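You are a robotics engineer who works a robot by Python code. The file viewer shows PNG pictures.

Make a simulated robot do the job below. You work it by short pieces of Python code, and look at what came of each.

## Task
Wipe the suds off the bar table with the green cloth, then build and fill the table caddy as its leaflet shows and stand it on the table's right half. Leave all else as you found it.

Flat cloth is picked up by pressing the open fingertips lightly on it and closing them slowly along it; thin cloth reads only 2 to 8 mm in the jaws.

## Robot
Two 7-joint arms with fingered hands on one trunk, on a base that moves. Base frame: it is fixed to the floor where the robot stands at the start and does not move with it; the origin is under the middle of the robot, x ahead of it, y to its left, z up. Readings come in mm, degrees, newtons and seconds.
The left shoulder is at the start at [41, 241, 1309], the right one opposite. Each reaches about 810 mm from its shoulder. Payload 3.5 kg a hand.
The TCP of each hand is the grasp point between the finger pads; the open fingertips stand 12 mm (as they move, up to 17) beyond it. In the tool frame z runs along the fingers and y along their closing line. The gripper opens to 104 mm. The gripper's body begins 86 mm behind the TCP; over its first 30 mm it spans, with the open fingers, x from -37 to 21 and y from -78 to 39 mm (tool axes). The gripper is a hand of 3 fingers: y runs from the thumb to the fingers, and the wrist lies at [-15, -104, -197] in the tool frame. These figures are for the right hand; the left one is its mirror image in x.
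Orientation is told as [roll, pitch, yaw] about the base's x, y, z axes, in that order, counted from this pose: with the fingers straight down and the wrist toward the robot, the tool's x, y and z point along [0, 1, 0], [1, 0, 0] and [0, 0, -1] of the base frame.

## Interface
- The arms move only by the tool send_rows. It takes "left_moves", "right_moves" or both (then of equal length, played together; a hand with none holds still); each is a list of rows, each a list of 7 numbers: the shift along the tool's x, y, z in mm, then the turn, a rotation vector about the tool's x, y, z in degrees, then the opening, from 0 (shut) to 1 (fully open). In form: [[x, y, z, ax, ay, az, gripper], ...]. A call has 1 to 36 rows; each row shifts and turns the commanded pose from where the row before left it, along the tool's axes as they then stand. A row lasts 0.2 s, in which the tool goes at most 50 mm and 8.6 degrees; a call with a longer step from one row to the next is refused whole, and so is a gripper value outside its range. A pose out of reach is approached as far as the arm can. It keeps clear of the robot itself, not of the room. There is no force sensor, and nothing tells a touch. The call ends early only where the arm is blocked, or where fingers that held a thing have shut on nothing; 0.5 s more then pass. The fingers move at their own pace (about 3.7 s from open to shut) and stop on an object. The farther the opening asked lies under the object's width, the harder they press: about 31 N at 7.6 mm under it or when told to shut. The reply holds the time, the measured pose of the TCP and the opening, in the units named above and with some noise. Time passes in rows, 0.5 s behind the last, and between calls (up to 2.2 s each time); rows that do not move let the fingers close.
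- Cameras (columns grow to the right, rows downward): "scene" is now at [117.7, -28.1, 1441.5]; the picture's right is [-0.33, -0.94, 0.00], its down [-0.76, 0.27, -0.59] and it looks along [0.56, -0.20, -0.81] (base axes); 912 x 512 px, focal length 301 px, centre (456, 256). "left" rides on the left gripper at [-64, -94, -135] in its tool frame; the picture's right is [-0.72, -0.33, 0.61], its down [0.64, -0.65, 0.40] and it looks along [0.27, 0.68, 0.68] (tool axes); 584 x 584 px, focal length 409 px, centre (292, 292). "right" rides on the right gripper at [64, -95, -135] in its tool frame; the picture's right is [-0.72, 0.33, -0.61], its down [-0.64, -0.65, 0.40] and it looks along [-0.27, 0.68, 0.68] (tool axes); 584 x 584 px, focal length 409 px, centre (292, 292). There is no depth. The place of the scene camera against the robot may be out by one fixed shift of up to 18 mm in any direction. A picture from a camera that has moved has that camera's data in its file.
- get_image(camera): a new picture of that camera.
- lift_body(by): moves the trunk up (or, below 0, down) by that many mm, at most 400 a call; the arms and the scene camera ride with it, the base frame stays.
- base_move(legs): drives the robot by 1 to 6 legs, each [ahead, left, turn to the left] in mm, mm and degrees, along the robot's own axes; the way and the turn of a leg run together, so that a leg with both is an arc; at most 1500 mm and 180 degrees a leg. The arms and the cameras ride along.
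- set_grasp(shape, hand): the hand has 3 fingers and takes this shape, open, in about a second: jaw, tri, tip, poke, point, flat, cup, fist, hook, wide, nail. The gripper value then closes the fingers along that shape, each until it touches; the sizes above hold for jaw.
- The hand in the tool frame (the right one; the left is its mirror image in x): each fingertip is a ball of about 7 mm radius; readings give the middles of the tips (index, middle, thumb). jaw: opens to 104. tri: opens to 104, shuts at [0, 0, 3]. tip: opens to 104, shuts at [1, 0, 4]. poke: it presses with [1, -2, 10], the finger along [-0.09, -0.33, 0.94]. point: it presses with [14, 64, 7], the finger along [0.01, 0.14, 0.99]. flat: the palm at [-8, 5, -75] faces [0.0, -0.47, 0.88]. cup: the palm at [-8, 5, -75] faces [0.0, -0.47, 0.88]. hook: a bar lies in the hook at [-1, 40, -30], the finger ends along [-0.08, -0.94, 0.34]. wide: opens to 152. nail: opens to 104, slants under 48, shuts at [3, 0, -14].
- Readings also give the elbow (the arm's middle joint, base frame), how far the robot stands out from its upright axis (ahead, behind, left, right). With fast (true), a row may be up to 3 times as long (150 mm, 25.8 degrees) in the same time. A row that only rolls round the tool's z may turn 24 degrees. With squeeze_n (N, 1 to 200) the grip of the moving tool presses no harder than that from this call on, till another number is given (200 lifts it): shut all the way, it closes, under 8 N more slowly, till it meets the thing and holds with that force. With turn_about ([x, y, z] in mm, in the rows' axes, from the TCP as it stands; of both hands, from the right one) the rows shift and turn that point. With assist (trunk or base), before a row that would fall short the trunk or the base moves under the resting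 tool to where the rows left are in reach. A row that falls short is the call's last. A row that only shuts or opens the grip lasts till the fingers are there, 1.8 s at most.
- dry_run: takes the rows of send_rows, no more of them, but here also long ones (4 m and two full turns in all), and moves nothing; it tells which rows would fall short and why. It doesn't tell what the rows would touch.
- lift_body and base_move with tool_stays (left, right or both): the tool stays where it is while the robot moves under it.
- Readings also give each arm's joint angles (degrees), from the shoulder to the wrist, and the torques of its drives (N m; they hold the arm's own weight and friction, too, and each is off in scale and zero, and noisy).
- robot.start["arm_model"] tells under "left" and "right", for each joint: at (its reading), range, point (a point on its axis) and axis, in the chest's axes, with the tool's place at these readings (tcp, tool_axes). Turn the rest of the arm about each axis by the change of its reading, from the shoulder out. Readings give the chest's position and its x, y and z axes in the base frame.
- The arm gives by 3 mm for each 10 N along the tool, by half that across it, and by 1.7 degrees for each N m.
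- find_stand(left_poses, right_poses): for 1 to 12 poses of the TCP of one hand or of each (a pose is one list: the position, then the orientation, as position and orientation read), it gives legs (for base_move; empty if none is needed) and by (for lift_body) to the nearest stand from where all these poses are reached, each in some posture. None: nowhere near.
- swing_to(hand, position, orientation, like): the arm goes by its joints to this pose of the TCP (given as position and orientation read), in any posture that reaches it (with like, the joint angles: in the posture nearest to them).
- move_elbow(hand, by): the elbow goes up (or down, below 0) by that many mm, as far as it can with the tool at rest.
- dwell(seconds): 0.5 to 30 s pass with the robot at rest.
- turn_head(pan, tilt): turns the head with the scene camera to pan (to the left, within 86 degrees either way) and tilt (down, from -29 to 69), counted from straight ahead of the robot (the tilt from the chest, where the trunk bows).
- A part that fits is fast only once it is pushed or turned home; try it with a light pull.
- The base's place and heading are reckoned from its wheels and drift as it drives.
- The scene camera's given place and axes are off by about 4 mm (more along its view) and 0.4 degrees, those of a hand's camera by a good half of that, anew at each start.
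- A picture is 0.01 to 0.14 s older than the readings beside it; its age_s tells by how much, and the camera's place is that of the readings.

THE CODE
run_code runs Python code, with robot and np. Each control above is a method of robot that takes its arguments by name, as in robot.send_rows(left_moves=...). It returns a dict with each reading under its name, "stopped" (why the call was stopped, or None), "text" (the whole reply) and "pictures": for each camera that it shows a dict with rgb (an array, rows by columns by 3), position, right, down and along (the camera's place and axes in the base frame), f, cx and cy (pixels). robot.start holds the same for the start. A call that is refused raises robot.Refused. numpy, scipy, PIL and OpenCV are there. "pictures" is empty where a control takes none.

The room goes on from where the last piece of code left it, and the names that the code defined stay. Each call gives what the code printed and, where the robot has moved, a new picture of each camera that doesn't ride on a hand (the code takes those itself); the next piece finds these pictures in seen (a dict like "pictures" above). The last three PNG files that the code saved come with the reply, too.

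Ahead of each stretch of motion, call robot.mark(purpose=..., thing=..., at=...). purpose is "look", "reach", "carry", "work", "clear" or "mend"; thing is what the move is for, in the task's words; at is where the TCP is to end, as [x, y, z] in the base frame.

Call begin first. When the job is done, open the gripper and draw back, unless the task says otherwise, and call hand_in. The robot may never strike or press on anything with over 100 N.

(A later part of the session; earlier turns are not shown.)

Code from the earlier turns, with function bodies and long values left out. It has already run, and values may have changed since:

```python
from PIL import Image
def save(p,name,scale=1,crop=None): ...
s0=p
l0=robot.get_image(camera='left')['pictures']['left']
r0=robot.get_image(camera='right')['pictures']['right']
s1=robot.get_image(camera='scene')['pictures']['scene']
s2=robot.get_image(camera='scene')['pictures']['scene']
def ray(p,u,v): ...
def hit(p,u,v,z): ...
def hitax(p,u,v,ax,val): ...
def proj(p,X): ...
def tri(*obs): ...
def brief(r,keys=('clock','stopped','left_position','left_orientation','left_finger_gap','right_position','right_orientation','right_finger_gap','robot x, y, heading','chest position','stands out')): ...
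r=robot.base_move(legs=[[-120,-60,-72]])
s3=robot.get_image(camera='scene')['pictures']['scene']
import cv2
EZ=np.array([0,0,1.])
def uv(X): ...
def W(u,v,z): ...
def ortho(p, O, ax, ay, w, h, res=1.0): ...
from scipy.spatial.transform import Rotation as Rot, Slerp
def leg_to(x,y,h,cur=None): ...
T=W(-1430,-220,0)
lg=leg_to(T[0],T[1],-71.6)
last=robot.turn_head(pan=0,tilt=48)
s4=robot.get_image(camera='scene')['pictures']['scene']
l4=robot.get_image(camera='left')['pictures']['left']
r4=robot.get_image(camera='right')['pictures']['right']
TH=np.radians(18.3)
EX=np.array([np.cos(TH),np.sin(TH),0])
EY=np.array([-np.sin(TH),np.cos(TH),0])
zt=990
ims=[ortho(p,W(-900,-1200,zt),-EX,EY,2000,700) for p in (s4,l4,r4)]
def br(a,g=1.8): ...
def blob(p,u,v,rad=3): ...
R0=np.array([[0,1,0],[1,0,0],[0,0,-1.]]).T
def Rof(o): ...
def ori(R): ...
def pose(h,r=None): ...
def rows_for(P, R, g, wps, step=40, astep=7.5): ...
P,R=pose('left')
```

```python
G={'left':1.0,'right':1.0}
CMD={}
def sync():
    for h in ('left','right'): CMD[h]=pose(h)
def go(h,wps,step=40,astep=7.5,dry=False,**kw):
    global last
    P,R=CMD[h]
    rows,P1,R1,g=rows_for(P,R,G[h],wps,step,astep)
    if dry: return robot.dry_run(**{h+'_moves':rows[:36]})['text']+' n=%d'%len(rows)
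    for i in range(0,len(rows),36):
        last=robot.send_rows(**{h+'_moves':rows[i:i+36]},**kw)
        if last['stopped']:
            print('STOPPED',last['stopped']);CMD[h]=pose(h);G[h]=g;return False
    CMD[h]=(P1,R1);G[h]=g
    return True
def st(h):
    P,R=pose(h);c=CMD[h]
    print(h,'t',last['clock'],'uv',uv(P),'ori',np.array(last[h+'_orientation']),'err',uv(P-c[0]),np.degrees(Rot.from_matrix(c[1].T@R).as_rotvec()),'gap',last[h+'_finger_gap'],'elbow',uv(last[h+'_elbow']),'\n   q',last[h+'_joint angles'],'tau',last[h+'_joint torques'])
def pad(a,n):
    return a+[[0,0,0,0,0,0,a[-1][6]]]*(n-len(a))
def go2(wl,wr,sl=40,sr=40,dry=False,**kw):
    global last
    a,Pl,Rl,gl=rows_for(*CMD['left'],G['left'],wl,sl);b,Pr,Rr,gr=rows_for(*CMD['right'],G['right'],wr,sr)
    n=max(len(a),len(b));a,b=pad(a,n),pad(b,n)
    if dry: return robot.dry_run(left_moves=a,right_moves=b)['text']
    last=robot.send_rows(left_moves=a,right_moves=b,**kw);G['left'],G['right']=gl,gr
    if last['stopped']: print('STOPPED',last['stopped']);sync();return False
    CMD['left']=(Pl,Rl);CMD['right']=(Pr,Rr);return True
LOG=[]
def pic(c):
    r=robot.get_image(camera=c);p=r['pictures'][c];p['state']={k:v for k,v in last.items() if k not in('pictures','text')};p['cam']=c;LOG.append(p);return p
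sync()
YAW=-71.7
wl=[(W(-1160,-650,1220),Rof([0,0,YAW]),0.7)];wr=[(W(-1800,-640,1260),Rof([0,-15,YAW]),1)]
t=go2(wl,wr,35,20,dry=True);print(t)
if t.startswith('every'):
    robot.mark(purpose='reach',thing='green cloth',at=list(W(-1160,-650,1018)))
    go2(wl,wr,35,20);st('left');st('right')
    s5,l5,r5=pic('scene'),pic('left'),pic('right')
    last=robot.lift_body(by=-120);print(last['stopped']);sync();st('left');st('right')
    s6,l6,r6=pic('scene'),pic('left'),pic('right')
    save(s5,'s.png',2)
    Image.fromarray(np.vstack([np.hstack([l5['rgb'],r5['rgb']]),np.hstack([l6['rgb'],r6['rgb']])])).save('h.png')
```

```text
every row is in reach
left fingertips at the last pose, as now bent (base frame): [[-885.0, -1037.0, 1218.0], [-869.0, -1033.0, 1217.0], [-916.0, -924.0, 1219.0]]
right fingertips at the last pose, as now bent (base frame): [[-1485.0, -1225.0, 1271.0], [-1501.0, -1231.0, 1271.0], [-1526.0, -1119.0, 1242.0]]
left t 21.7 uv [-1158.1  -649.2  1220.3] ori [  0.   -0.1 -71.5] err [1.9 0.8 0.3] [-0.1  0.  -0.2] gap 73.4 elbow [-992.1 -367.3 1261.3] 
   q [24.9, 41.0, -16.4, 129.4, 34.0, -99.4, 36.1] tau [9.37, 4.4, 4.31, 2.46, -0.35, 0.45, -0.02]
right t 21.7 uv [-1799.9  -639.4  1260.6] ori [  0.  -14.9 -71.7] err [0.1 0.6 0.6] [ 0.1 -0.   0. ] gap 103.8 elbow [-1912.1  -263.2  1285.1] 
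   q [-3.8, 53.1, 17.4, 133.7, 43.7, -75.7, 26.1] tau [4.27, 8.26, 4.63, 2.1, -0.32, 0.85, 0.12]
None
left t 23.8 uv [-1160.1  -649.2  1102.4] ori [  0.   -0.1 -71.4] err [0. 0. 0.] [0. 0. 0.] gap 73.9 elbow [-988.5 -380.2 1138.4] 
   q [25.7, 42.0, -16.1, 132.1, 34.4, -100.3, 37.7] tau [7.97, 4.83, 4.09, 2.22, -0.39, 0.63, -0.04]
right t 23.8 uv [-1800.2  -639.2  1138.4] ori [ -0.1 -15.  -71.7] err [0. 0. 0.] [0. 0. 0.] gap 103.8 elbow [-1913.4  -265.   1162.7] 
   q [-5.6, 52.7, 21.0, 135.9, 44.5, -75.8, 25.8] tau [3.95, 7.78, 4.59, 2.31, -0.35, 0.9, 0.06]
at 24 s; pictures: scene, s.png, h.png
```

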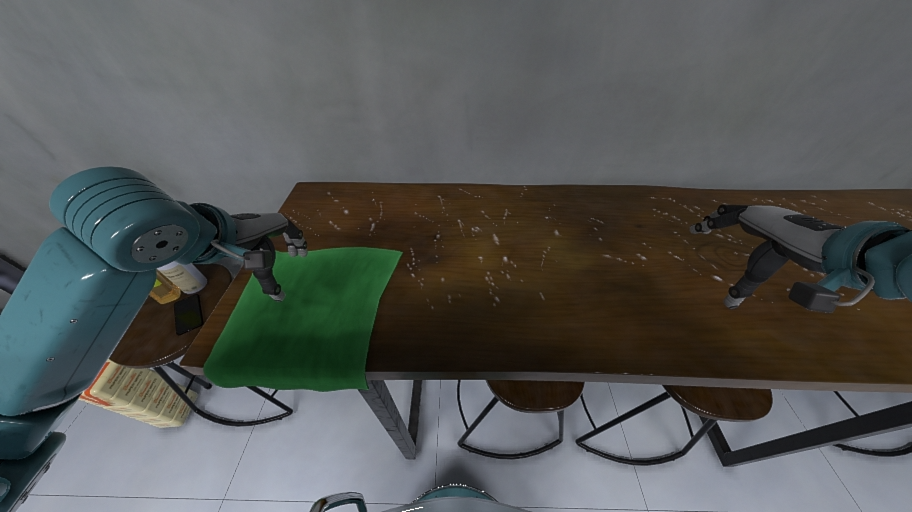

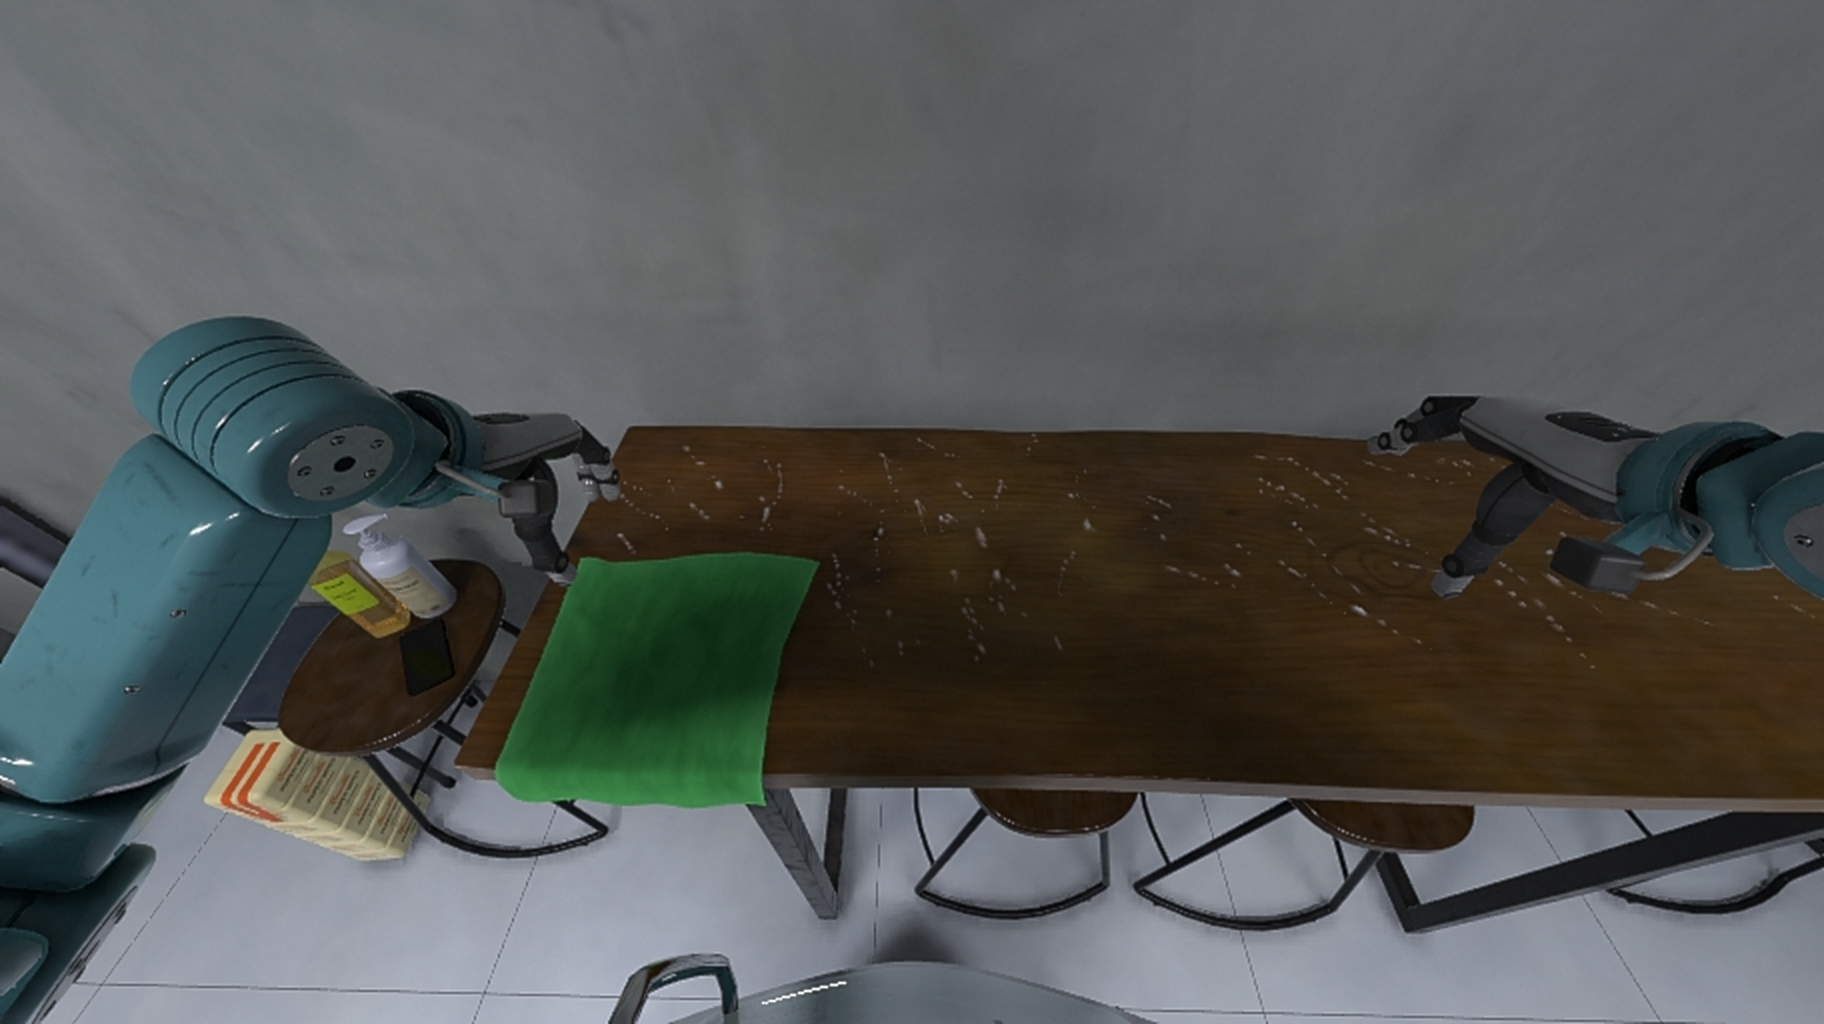

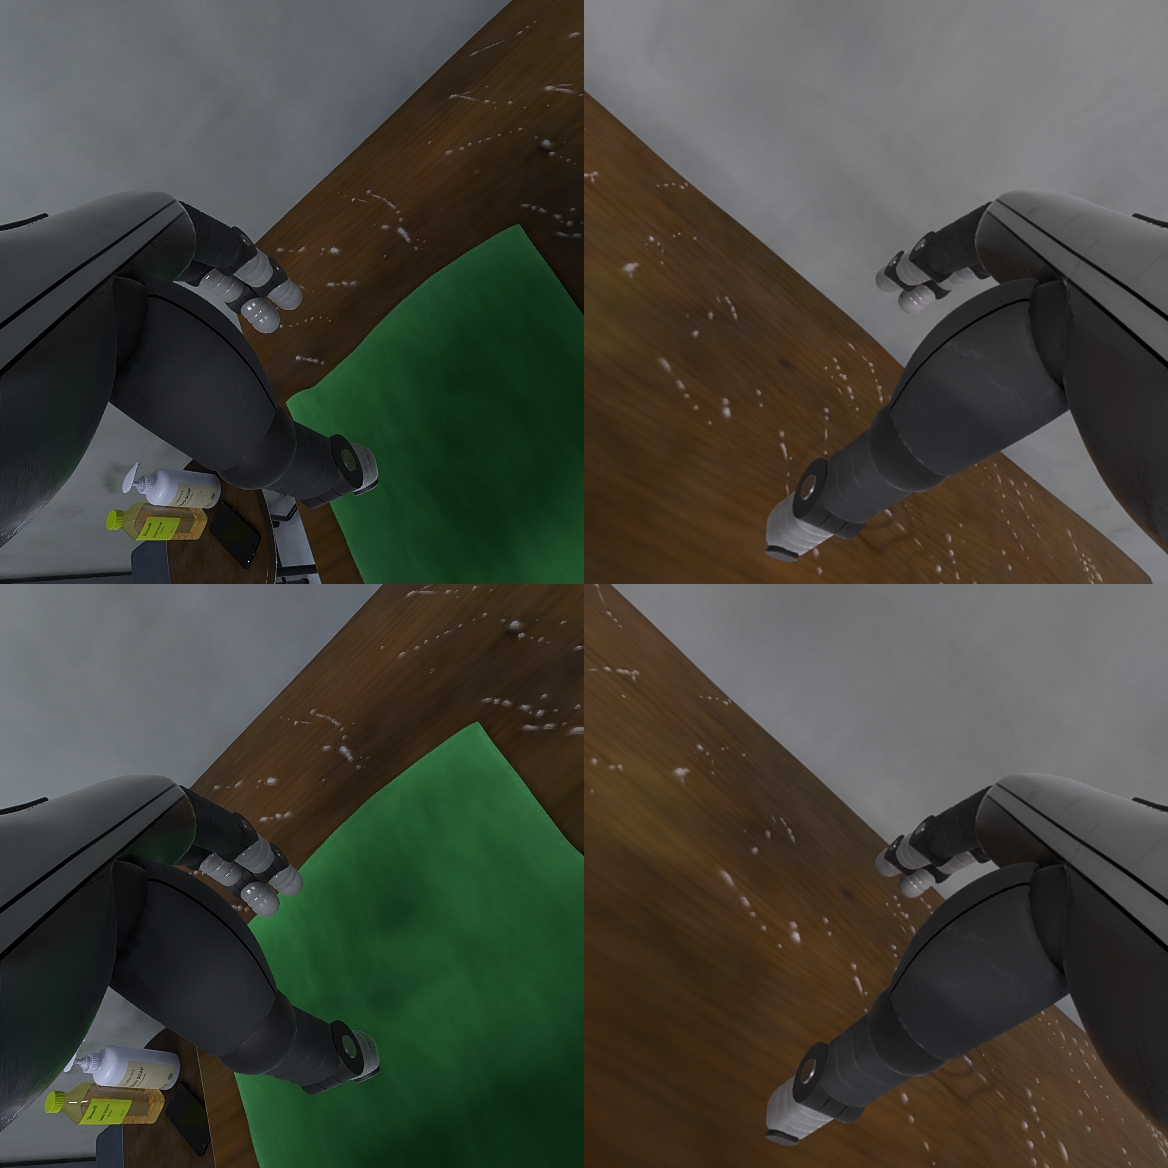

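```python
from scipy.optimize import least_squares
from scipy import ndimage as ndi
for p,c in ((s4,'scene'),(l4,'left'),(r4,'right'),(s0,'scene'),(l0,'left'),(r0,'right'),(s1,'scene'),(s2,'scene'),(s3,'scene')): p['cam']=c
for p in (s0,s1,s2,l0,r0): p['state']={'robot x, y, heading':[-0.9,2.4,-0.2]}
for p in (s4,l4,r4,s3): p['state']={'robot x, y, heading':[0,0,-71.5]}
views=[s5,s6,l4,l5,l6,r4,r5,r6]
zt=1006;O=W(-900,-1200,zt)
def hp(a):
    g=a[...,2].astype(np.float32);return cv2.GaussianBlur(g,(0,0),1.5)-cv2.GaussianBlur(g,(0,0),8)
def woodmask(a):
    b=cv2.medianBlur(a,15).astype(float);m=(b[...,0]>b[...,2]*1.35+2)&(b[...,0]>b[...,1]*1.08)
    return m
ors=[ortho(p,O,-EX,EY,2000,700) for p in views];H=[hp(a) for a in ors];M=[ndi.minimum_filter(woodmask(a),61) for a in ors]
mx=(H[0]==ndi.maximum_filter(H[0],45))&(H[0]>12)&M[0]
pts=np.argwhere(mx);print(len(pts))
obs=[]
for k,(y,x) in enumerate(pts):
    if x<60 or x>1930: continue
    t=H[0][y-25:y+26,x-25:x+26]
    for j,p in enumerate(views):
        c=cv2.matchTemplate(H[j][y-50:y+51,x-50:x+51],t,cv2.TM_CCOEFF_NORMED)
        iy,ix=np.unravel_index(c.argmax(),c.shape)
        if c.max()<0.65 or min(iy,ix)==0 or max(iy,ix)==50 or not M[j][y+iy-25,x+ix-25]: continue
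        sx=(c[iy,ix-1]-c[iy,ix+1])/(2*(c[iy,ix-1]+c[iy,ix+1]-2*c[iy,ix]));sy=(c[iy-1,ix]-c[iy+1,ix])/(2*(c[iy-1,ix]+c[iy+1,ix]-2*c[iy,ix]))
        X=O-EX*(x+ix-25+sx)+EY*(y+iy-25+sy)
        obs.append((k,j,*(proj(p,X)+0.5)))
obs=np.array(obs);print(np.bincount(obs[:,1].astype(int)))
CAL={c:np.zeros(6) for c in('scene','left','right')};CAL['shift']=np.zeros(3)
def cal(p,C=None):
    C=C or CAL;c=C[p['cam']]
    A=np.stack([p['right'],p['down'],p['along']],1);U,_,Vt=np.linalg.svd(A);A=U@Vt
    q=dict(p);q['position']=p['position']+A@c[:3]
    if p['cam']=='scene': q['position']=q['position']+Rot.from_euler('z',p['state']['robot x, y, heading'][2],degrees=True).apply(C['shift'])
    A=A@Rot.from_rotvec(np.radians(c[3:])).as_matrix();q['right'],q['down'],q['along']=A.T
    return q
def unpack(x): return {'scene':x[:6],'left':x[6:12],'right':x[12:18],'shift':x[18:21]}
sig=np.array([2.5,2.5,5,.3,.3,.3]+[1.5,1.5,3,.2,.2,.2]*2+[9,9,9])
def res_table(x):
    C=unpack(x);z=x[21];Q=x[22:].reshape(-1,2);out=[]
    for j,p in enumerate(views):
        o=obs[obs[:,1]==j];k=o[:,0].astype(int)
        X=Q[k,:1]*EX+Q[k,1:]*EY+z*EZ
        out.append(((proj(cal(p,C),X)-o[:,2:])/0.4).ravel())
    return np.concatenate(out+[x[:21]/sig,(x[22:]-x0[22:])/200])
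x0=np.concatenate([np.zeros(21),[zt],np.stack([-900-pts[:,1],-1200+pts[:,0]],1).ravel()])
S=least_squares(res_table,x0,loss='soft_l1')
np.set_printoptions(precision=2);print(unpack(S.x),S.x[21],np.median(np.abs(S.fun[:2*len(obs)]))*.4)
print(np.sqrt(np.diag(np.linalg.inv(S.jac.T@S.jac)))[:22]);np.set_printoptions(precision=1)
CAL=unpack(S.x);ZT=S.x[21]
map0=ortho(cal(s5),W(-900,-1200,ZT),-EX,EY,1900,750)
Image.fromarray(br(map0)).save('o1.png')
```

```text
57
[57 48 14 12  3 11 14 10]
{'scene': array([ 0.14,  0.24,  1.98,  0.17, -0.16, -0.14]), 'left': array([-1.78, -0.31,  1.34,  0.12,  0.11,  0.05]), 'right': array([-0.32,  1.39,  9.95,  0.17,  0.06,  0.14]), 'shift': array([ 1.66, -1.86, -9.59])} 1000.7925933318458 0.05763078250139131
[2.42 2.46 5.04 0.09 0.09 0.06 1.92 1.27 1.51 0.13 0.14 0.05 1.22 1.78
 0.98 0.09 0.09 0.05 3.96 3.01 4.44 1.54]
at 24 s; pictures: o1.png
```

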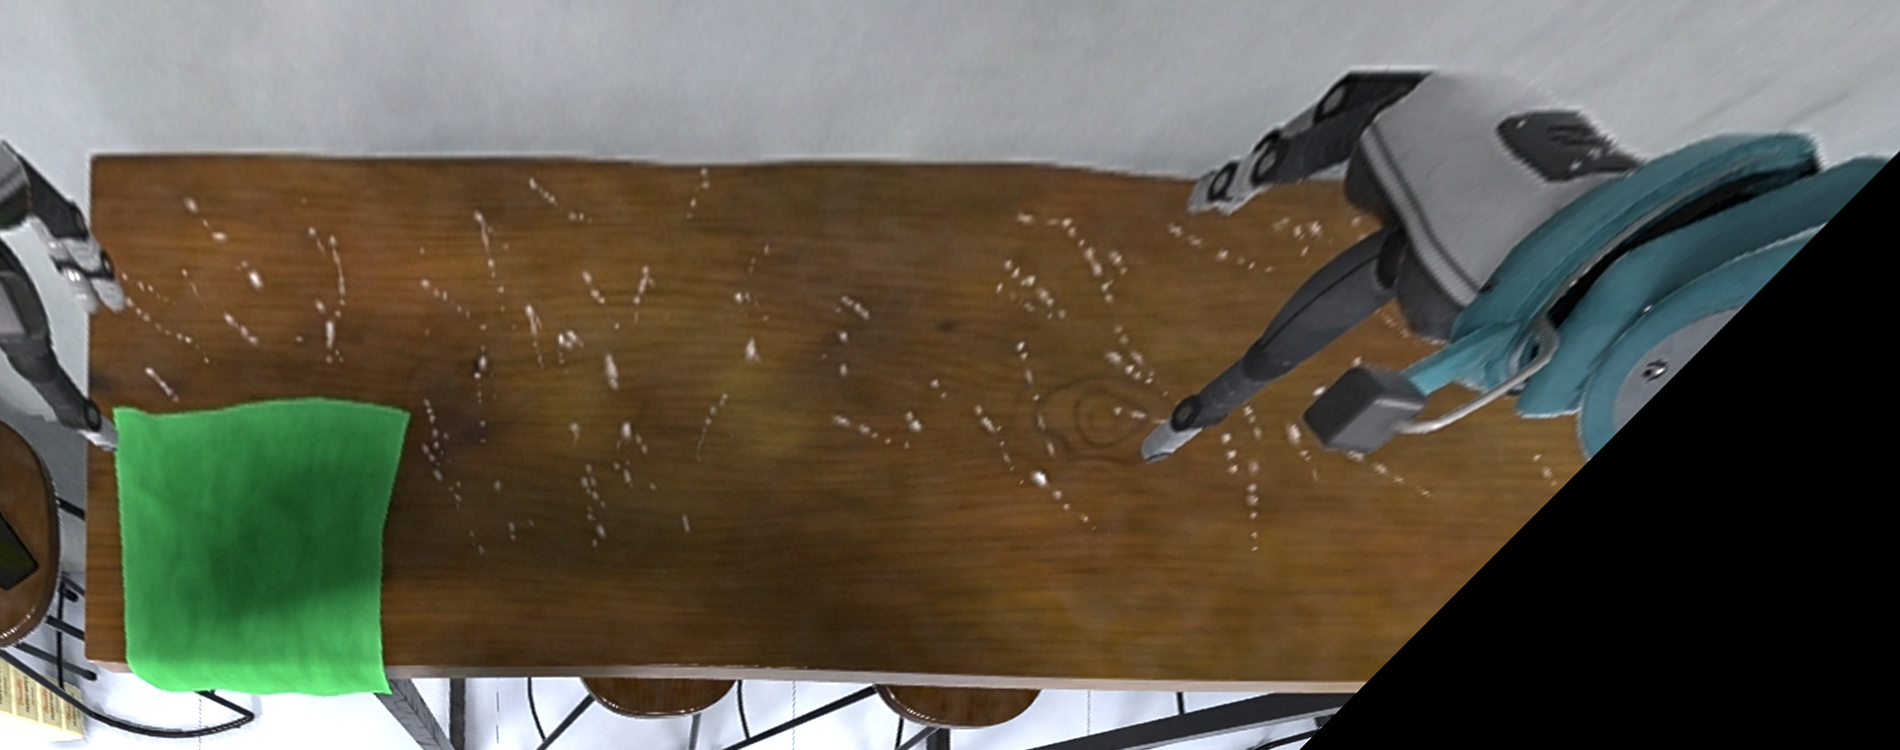

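```python
print(last['left_fingertips'])
RD=Rof([0,0,YAW])
go('left',[(W(-1155,-645,1035),RD,0.7,25),(W(-1155,-645,1019),RD,0.7,6)]);st('left')
go('left',[(W(-1155,-645,1015),RD,0.7,2)]);st('left');print(last['left_fingertips'])
save(pic('left'),'h.png',1.5)
```

```text
[[-5.7, 43.4, 4.6], [10.9, 42.8, 4.6], [-0.2, -44.2, 3.3]]
left t 25.3 uv [-1155.1  -642.6  1016.8] ori [  0.1   0.  -72. ] err [-0.1  2.4 -2.2] [-0.   0.1  0.3] gap 74.0 elbow [-986.9 -324.5 1120.5] 
   q [11.8, 42.7, -17.5, 127.8, 26.0, -84.3, 36.0] tau [6.61, 5.45, 4.83, 3.8, -0.31, 0.57, 0.06]
left t 26.0 uv [-1155.6  -645.   1014.1] ori [  0.1  -0.1 -72. ] err [-0.6  0.  -0.9] [-0.1  0.1  0.3] gap 74.0 elbow [-989.4 -321.  1118. ] 
   q [11.7, 42.4, -17.9, 127.4, 25.3, -83.9, 36.0] tau [6.82, 4.45, 4.29, 3.46, -0.36, 0.6, -0.04]
[[-5.7, 43.4, 4.6], [10.9, 42.8, 4.6], [-0.2, -44.2, 3.3]]
at 26 s; pictures: scene, h.png
```

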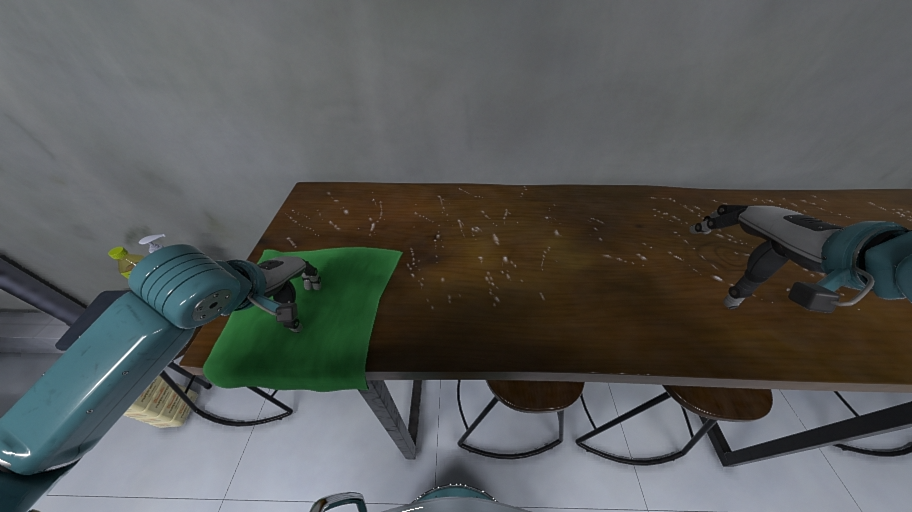

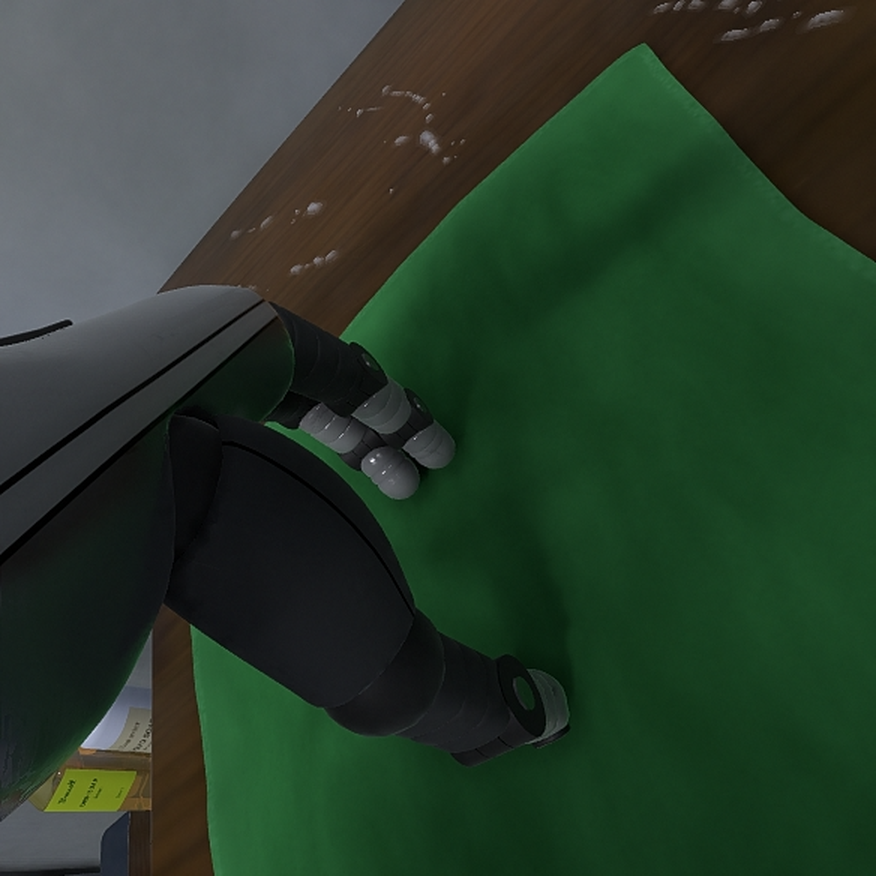

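```python
go('left',[(W(-1155,-645,1012.5),RD,0.7,1.5)]);st('left');print(last['left_fingertips'])
save(pic('left'),'h.png',1.5)
```

```text
left t 26.9 uv [-1154.   -643.7  1012.6] ori [  0.1  -0.2 -72.1] err [1.  1.3 0.1] [-0.2  0.1  0.4] gap 71.9 elbow [-990.8 -323.2 1119.5] 
   q [11.4, 42.5, -17.8, 127.2, 25.3, -83.4, 35.9] tau [5.94, 5.44, 3.95, 2.75, -0.29, 0.2, -0.03]
[[-5.7, 43.4, 4.6], [10.9, 42.8, 4.6], [-0.2, -44.2, 3.3]]
at 27 s; pictures: scene, h.png
```

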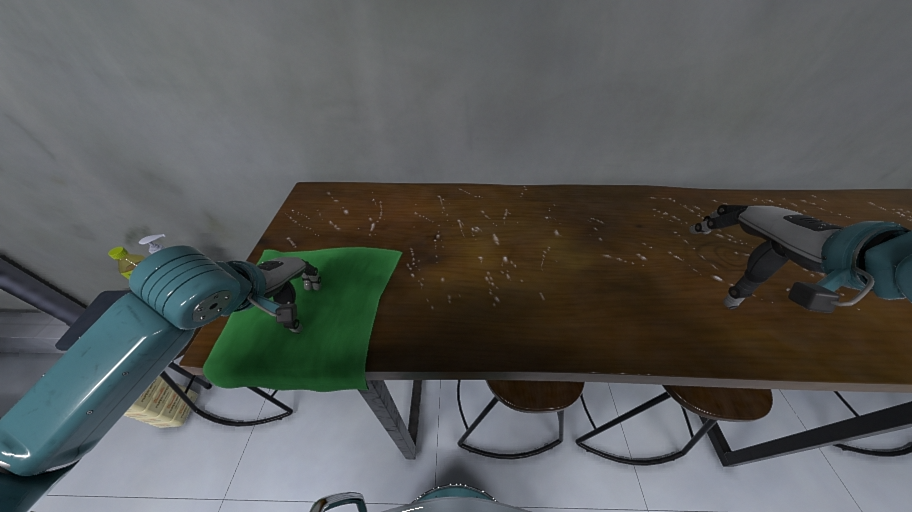

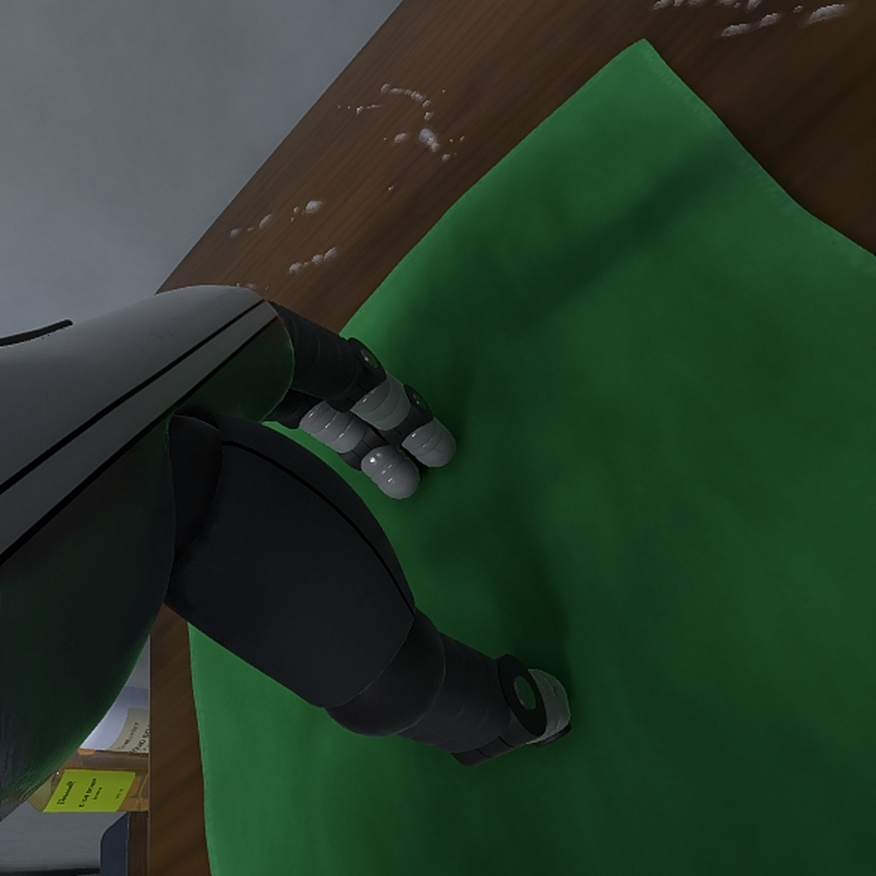

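```python
P=W(-1155,-645,1011.3)
go('left',[(P,RD,0.7)]+[(P,RD,g) for g in np.linspace(0.7,0,15)[1:]]+[(P,RD,0)]);st('left');print(last['left_fingertips'])
save(pic('left'),'h.png',1.5)
```

```text
STOPPED stopped in row 7 (left hand): the held thing left the tool; the commanded pose is now the measured one
left t 30.4 uv [-1154.5  -644.8  1013.9] ori [  0.1  -0.4 -72. ] err [0. 0. 0.] [0. 0. 0.] gap 51.1 elbow [-990.8 -323.2 1119.5] 
   q [11.3, 42.4, -17.8, 127.3, 25.1, -83.2, 35.9] tau [5.69, 5.32, 4.07, 3.17, -0.22, 0.31, 0.01]
[[-5.9, 36.0, 5.3], [11.1, 29.7, 4.6], [-0.7, -32.3, 3.0]]
at 30 s; pictures: scene, h.png
```

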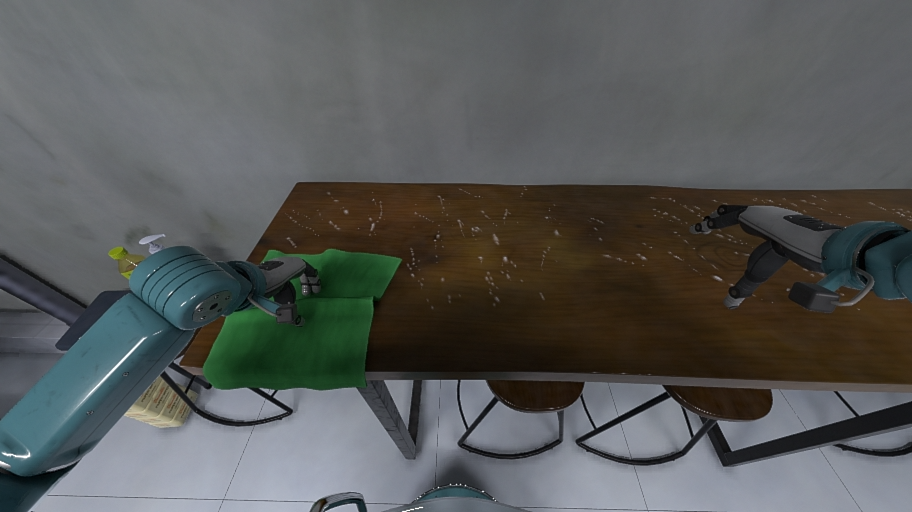

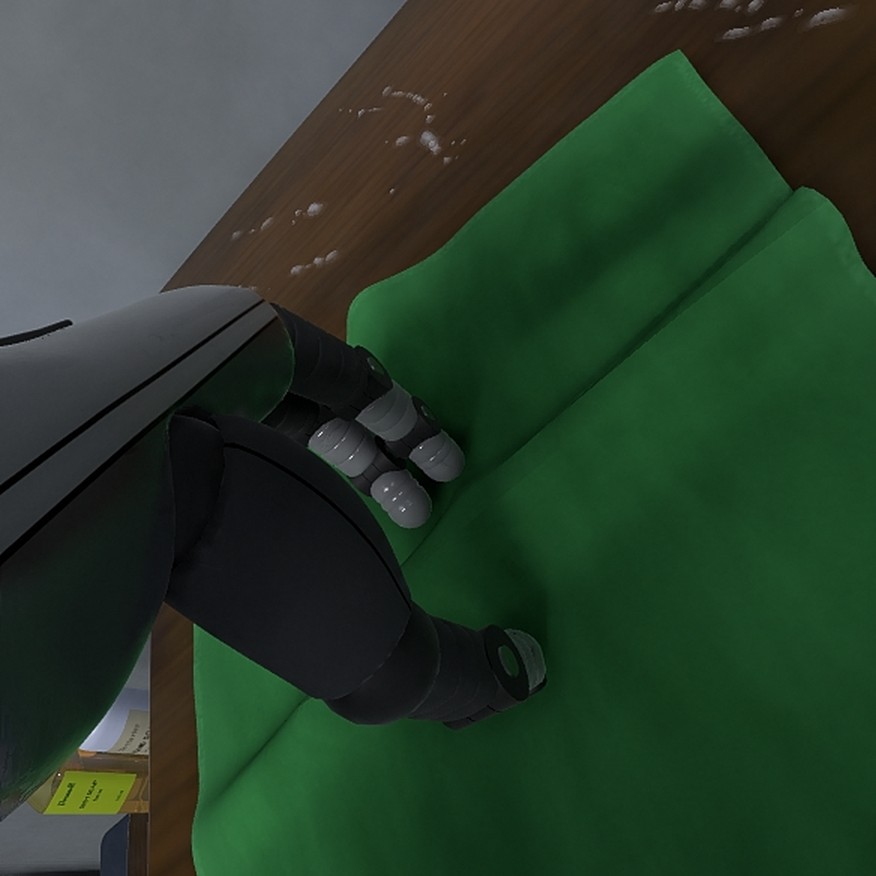

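```python
G['left']=0.45
P=W(-1154.5,-644.8,1012.3);R1=Rof([0,-1.5,YAW])
go('left',[(P,R1,0.42)]+[(P,R1,g) for g in np.linspace(0.42,0,9)[1:]]+[(P,R1,0)]);st('left');print(last['left_fingertips'])
save(pic('left'),'h.png',1.5)
```

```text
left t 35.0 uv [-1154.3  -644.1  1011.9] ori [ -0.1  -1.4 -71.6] err [ 0.2  0.7 -0.4] [ 0.1 -0.1 -0.1] gap 6.4 elbow [-985.5 -318.3 1118.1] 
   q [10.1, 42.6, -17.5, 127.8, 23.9, -81.9, 36.5] tau [5.06, 4.73, 4.34, 2.76, -0.38, 0.05, -0.07]
[[-6.8, 11.1, 3.3], [10.7, 7.1, 1.6], [-1.1, -0.5, -0.8]]
at 35 s; pictures: scene, h.png
```

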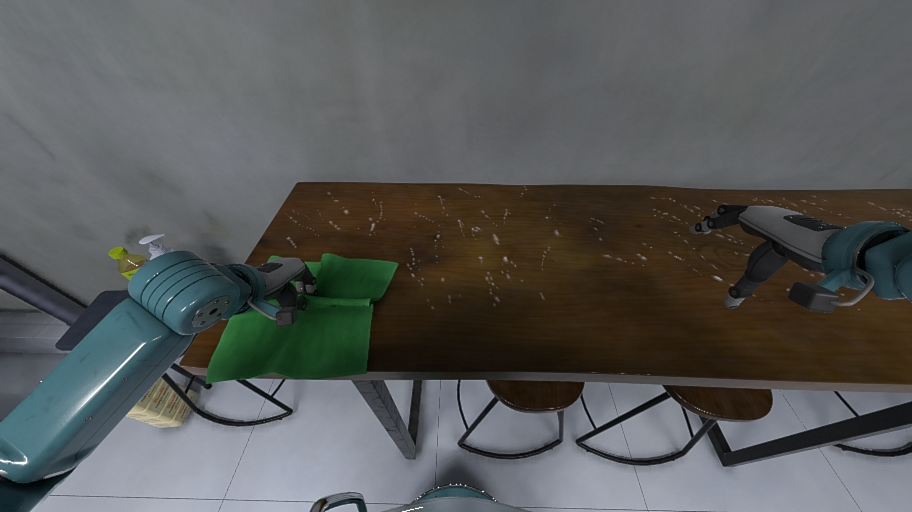

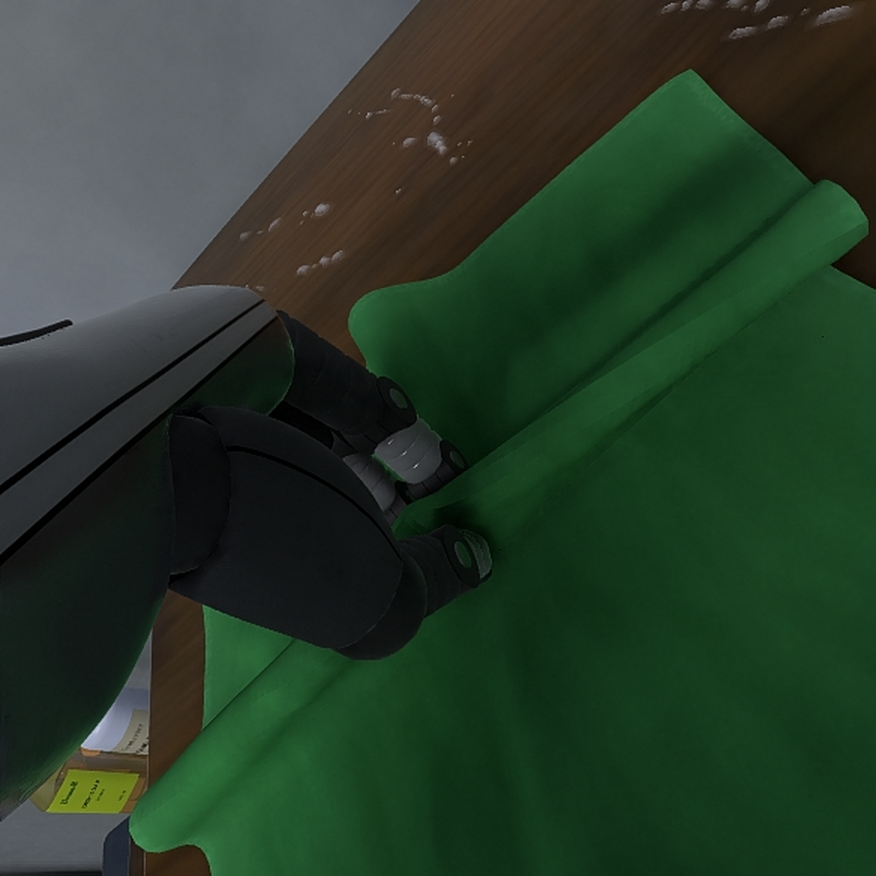

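```python
R2=Rof([0,-15,YAW])
wps=[(W(-1095,-760,1012),Rof([0,-6,YAW]),0),(W(-1085,-905,1011.5),R2,0),(W(-1115,-935,1011.5),R2,0),(W(-1430,-930,1011.5),R2,0)]
t=go('left',wps,25,dry=True);print(t)
def show(name='o1.png',u0=-900,w=1900,h=750):
    global sN
    sN=pic('scene');m=ortho(cal(sN),W(u0,-1200,ZT),-EX,EY,w,h)
    Image.fromarray(br(m)).save(name);return m
if t.startswith('every'):
    robot.mark(purpose='work',thing='wipe the suds off the bar table with the green cloth',at=list(wps[-1][0]))
    go('left',wps,25);st('left');print(last['left_fingertips'])
    show();save(pic('left'),'h.png',1.5)
```

```text
left hand would fall short: row 27 (row 27: the arm is stretched; short by 13.0 mm and 0.0 degrees; the last pose is in reach with the trunk moved by -150.0 mm; with assist the robot looks for a place from which the rows are in reach)
left fingertips at the last pose, as now bent (base frame): [[-1067.0, -1345.0, 1009.0], [-1052.0, -1335.0, 1010.0], [-1066.0, -1331.0, 1010.0]] n=27
at 36 s; pictures: scene
```

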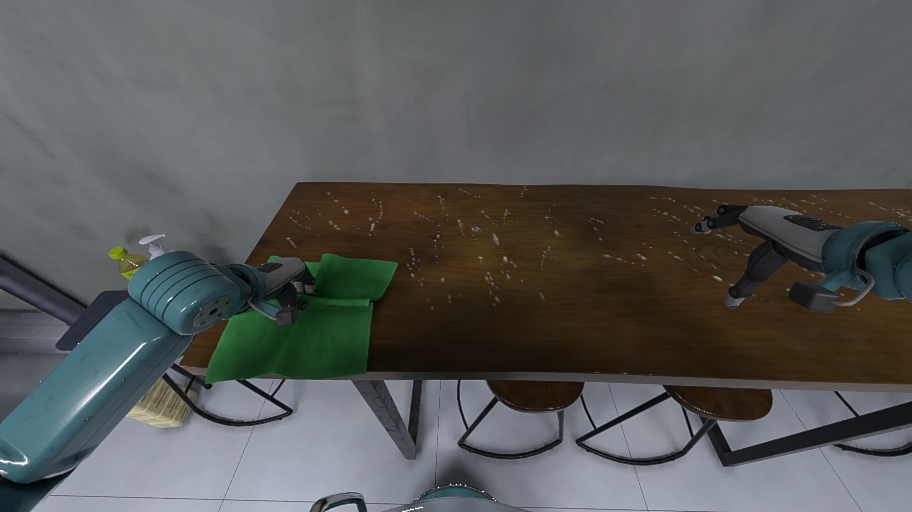

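```python
R3=Rof([0,-15,YAW-12])
wps=[(W(-1100,-760,1011),Rof([0,-6,YAW]),0),(W(-1090,-900,1009.5),R2,0),(W(-1120,-930,1009.5),R2,0),(W(-1400,-925,1009.5),R3,0)]
t=go('left',wps,25,dry=True);print(t)
if t.startswith('every'):
    robot.mark(purpose='work',thing='wipe the suds off the bar table with the green cloth',at=list(wps[-1][0]))
    go('left',wps,25);st('left');print(last['left_fingertips'])
    show();save(pic('left'),'h.png',1.5)
```

```text
every row is in reach
left fingertips at the last pose, as now bent (base frame): [[-1043.0, -1330.0, 1007.0], [-1026.0, -1324.0, 1008.0], [-1038.0, -1317.0, 1008.0]] n=26
left t 41.6 uv [-1398.8  -925.3  1010.6] ori [  0.2 -14.9 -83.6] err [ 1.2 -0.3  1.1] [ 0.1  0.2 -0.1] gap 4.3 elbow [-1237.9  -527.   1205.7] 
   q [62.2, -6.2, -43.3, 35.0, 12.7, -39.6, 26.6] tau [13.23, -2.63, 1.82, 2.89, 0.29, 0.11, -0.07]
[[-6.3, 11.3, 4.2], [11.0, 7.4, 1.7], [-0.2, -1.0, 0.5]]
at 42 s; pictures: scene, o1.png, h.png
```

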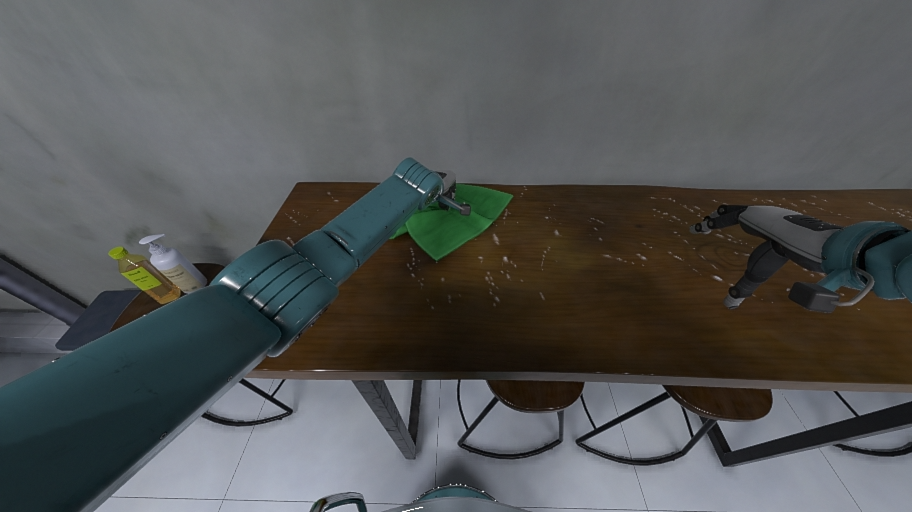

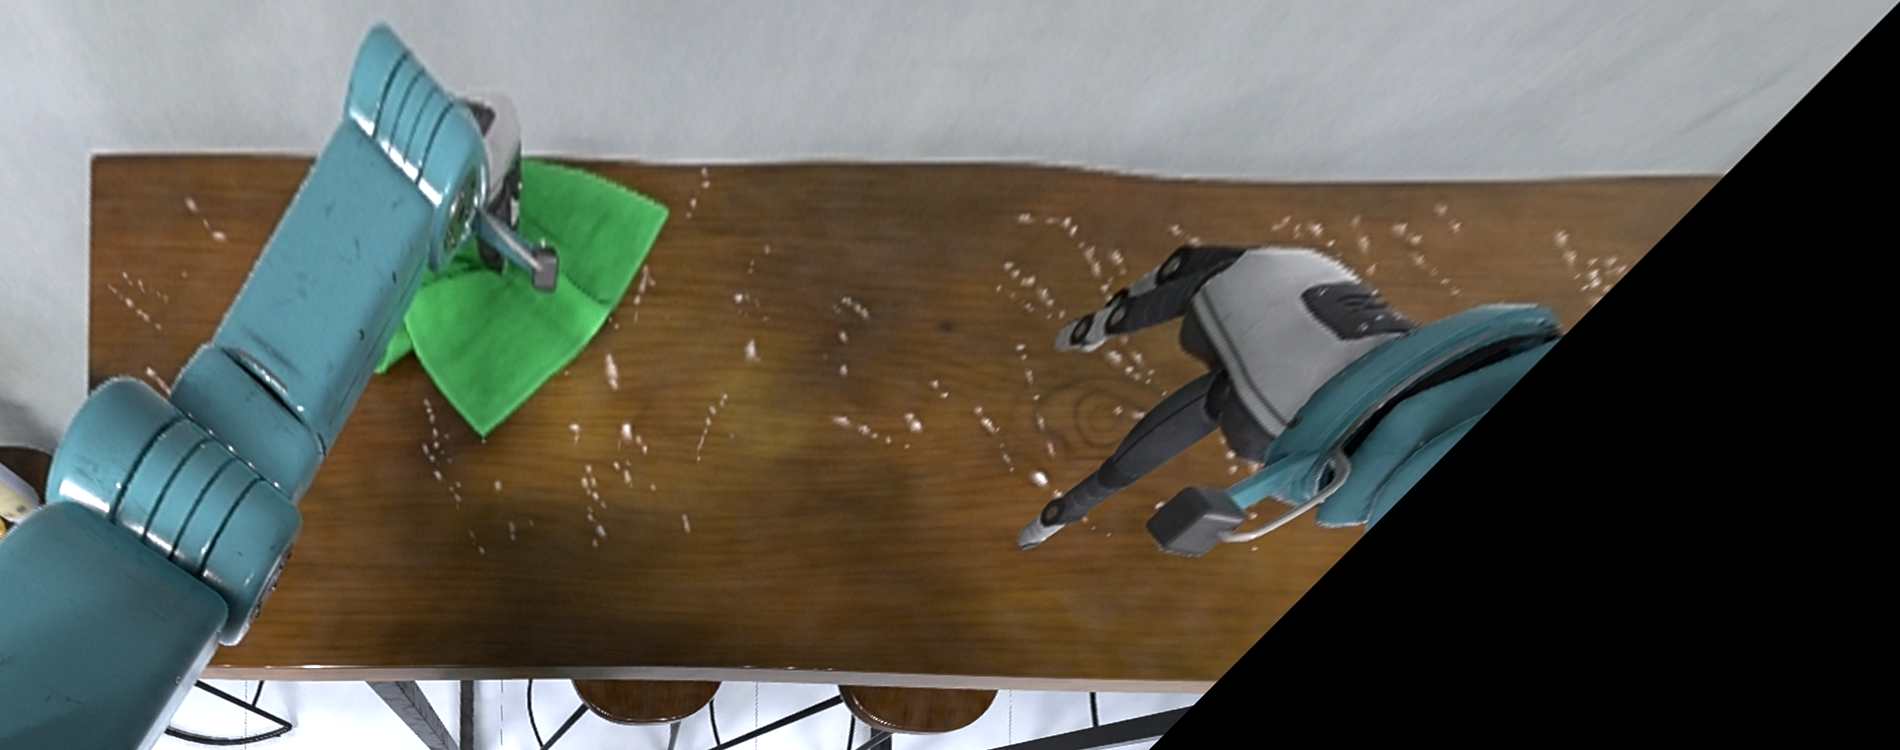

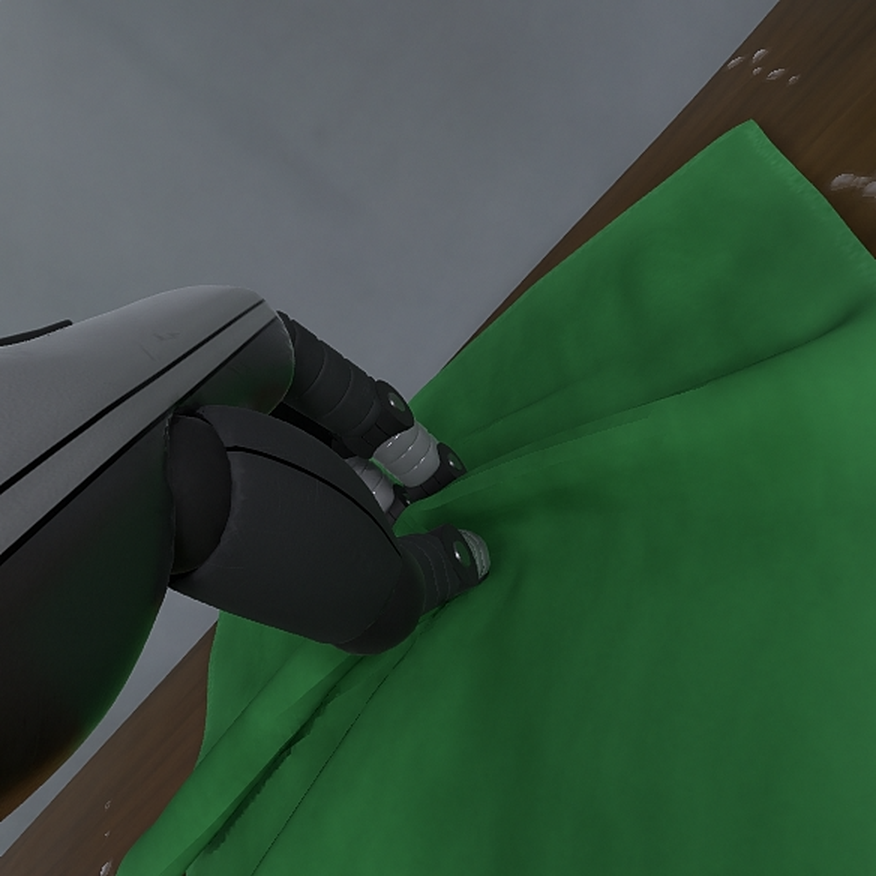

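```python
def zoom(p,u0,v0,w,h,k=3,g=1.8,z=None): return br(ortho(cal(p),W(u0,v0,ZT if z is None else z),-EX,EY,w,h,1/k),g)
a=zoom(s6,-980,-1060,300,300);b=zoom(sN,-980,-1060,300,300)
path=np.array([[-1154,-645],[-1100,-760],[-1090,-900],[-1120,-930],[-1400,-925]])
for im in (a,b): cv2.polylines(im,[np.int32(np.stack([(-980-path[:,0])*3,(path[:,1]+1060)*3],1))],False,(255,0,0),1)
Image.fromarray(np.hstack([a,b])).save('c.png')
```

```text
at 42 s; pictures: c.png
```

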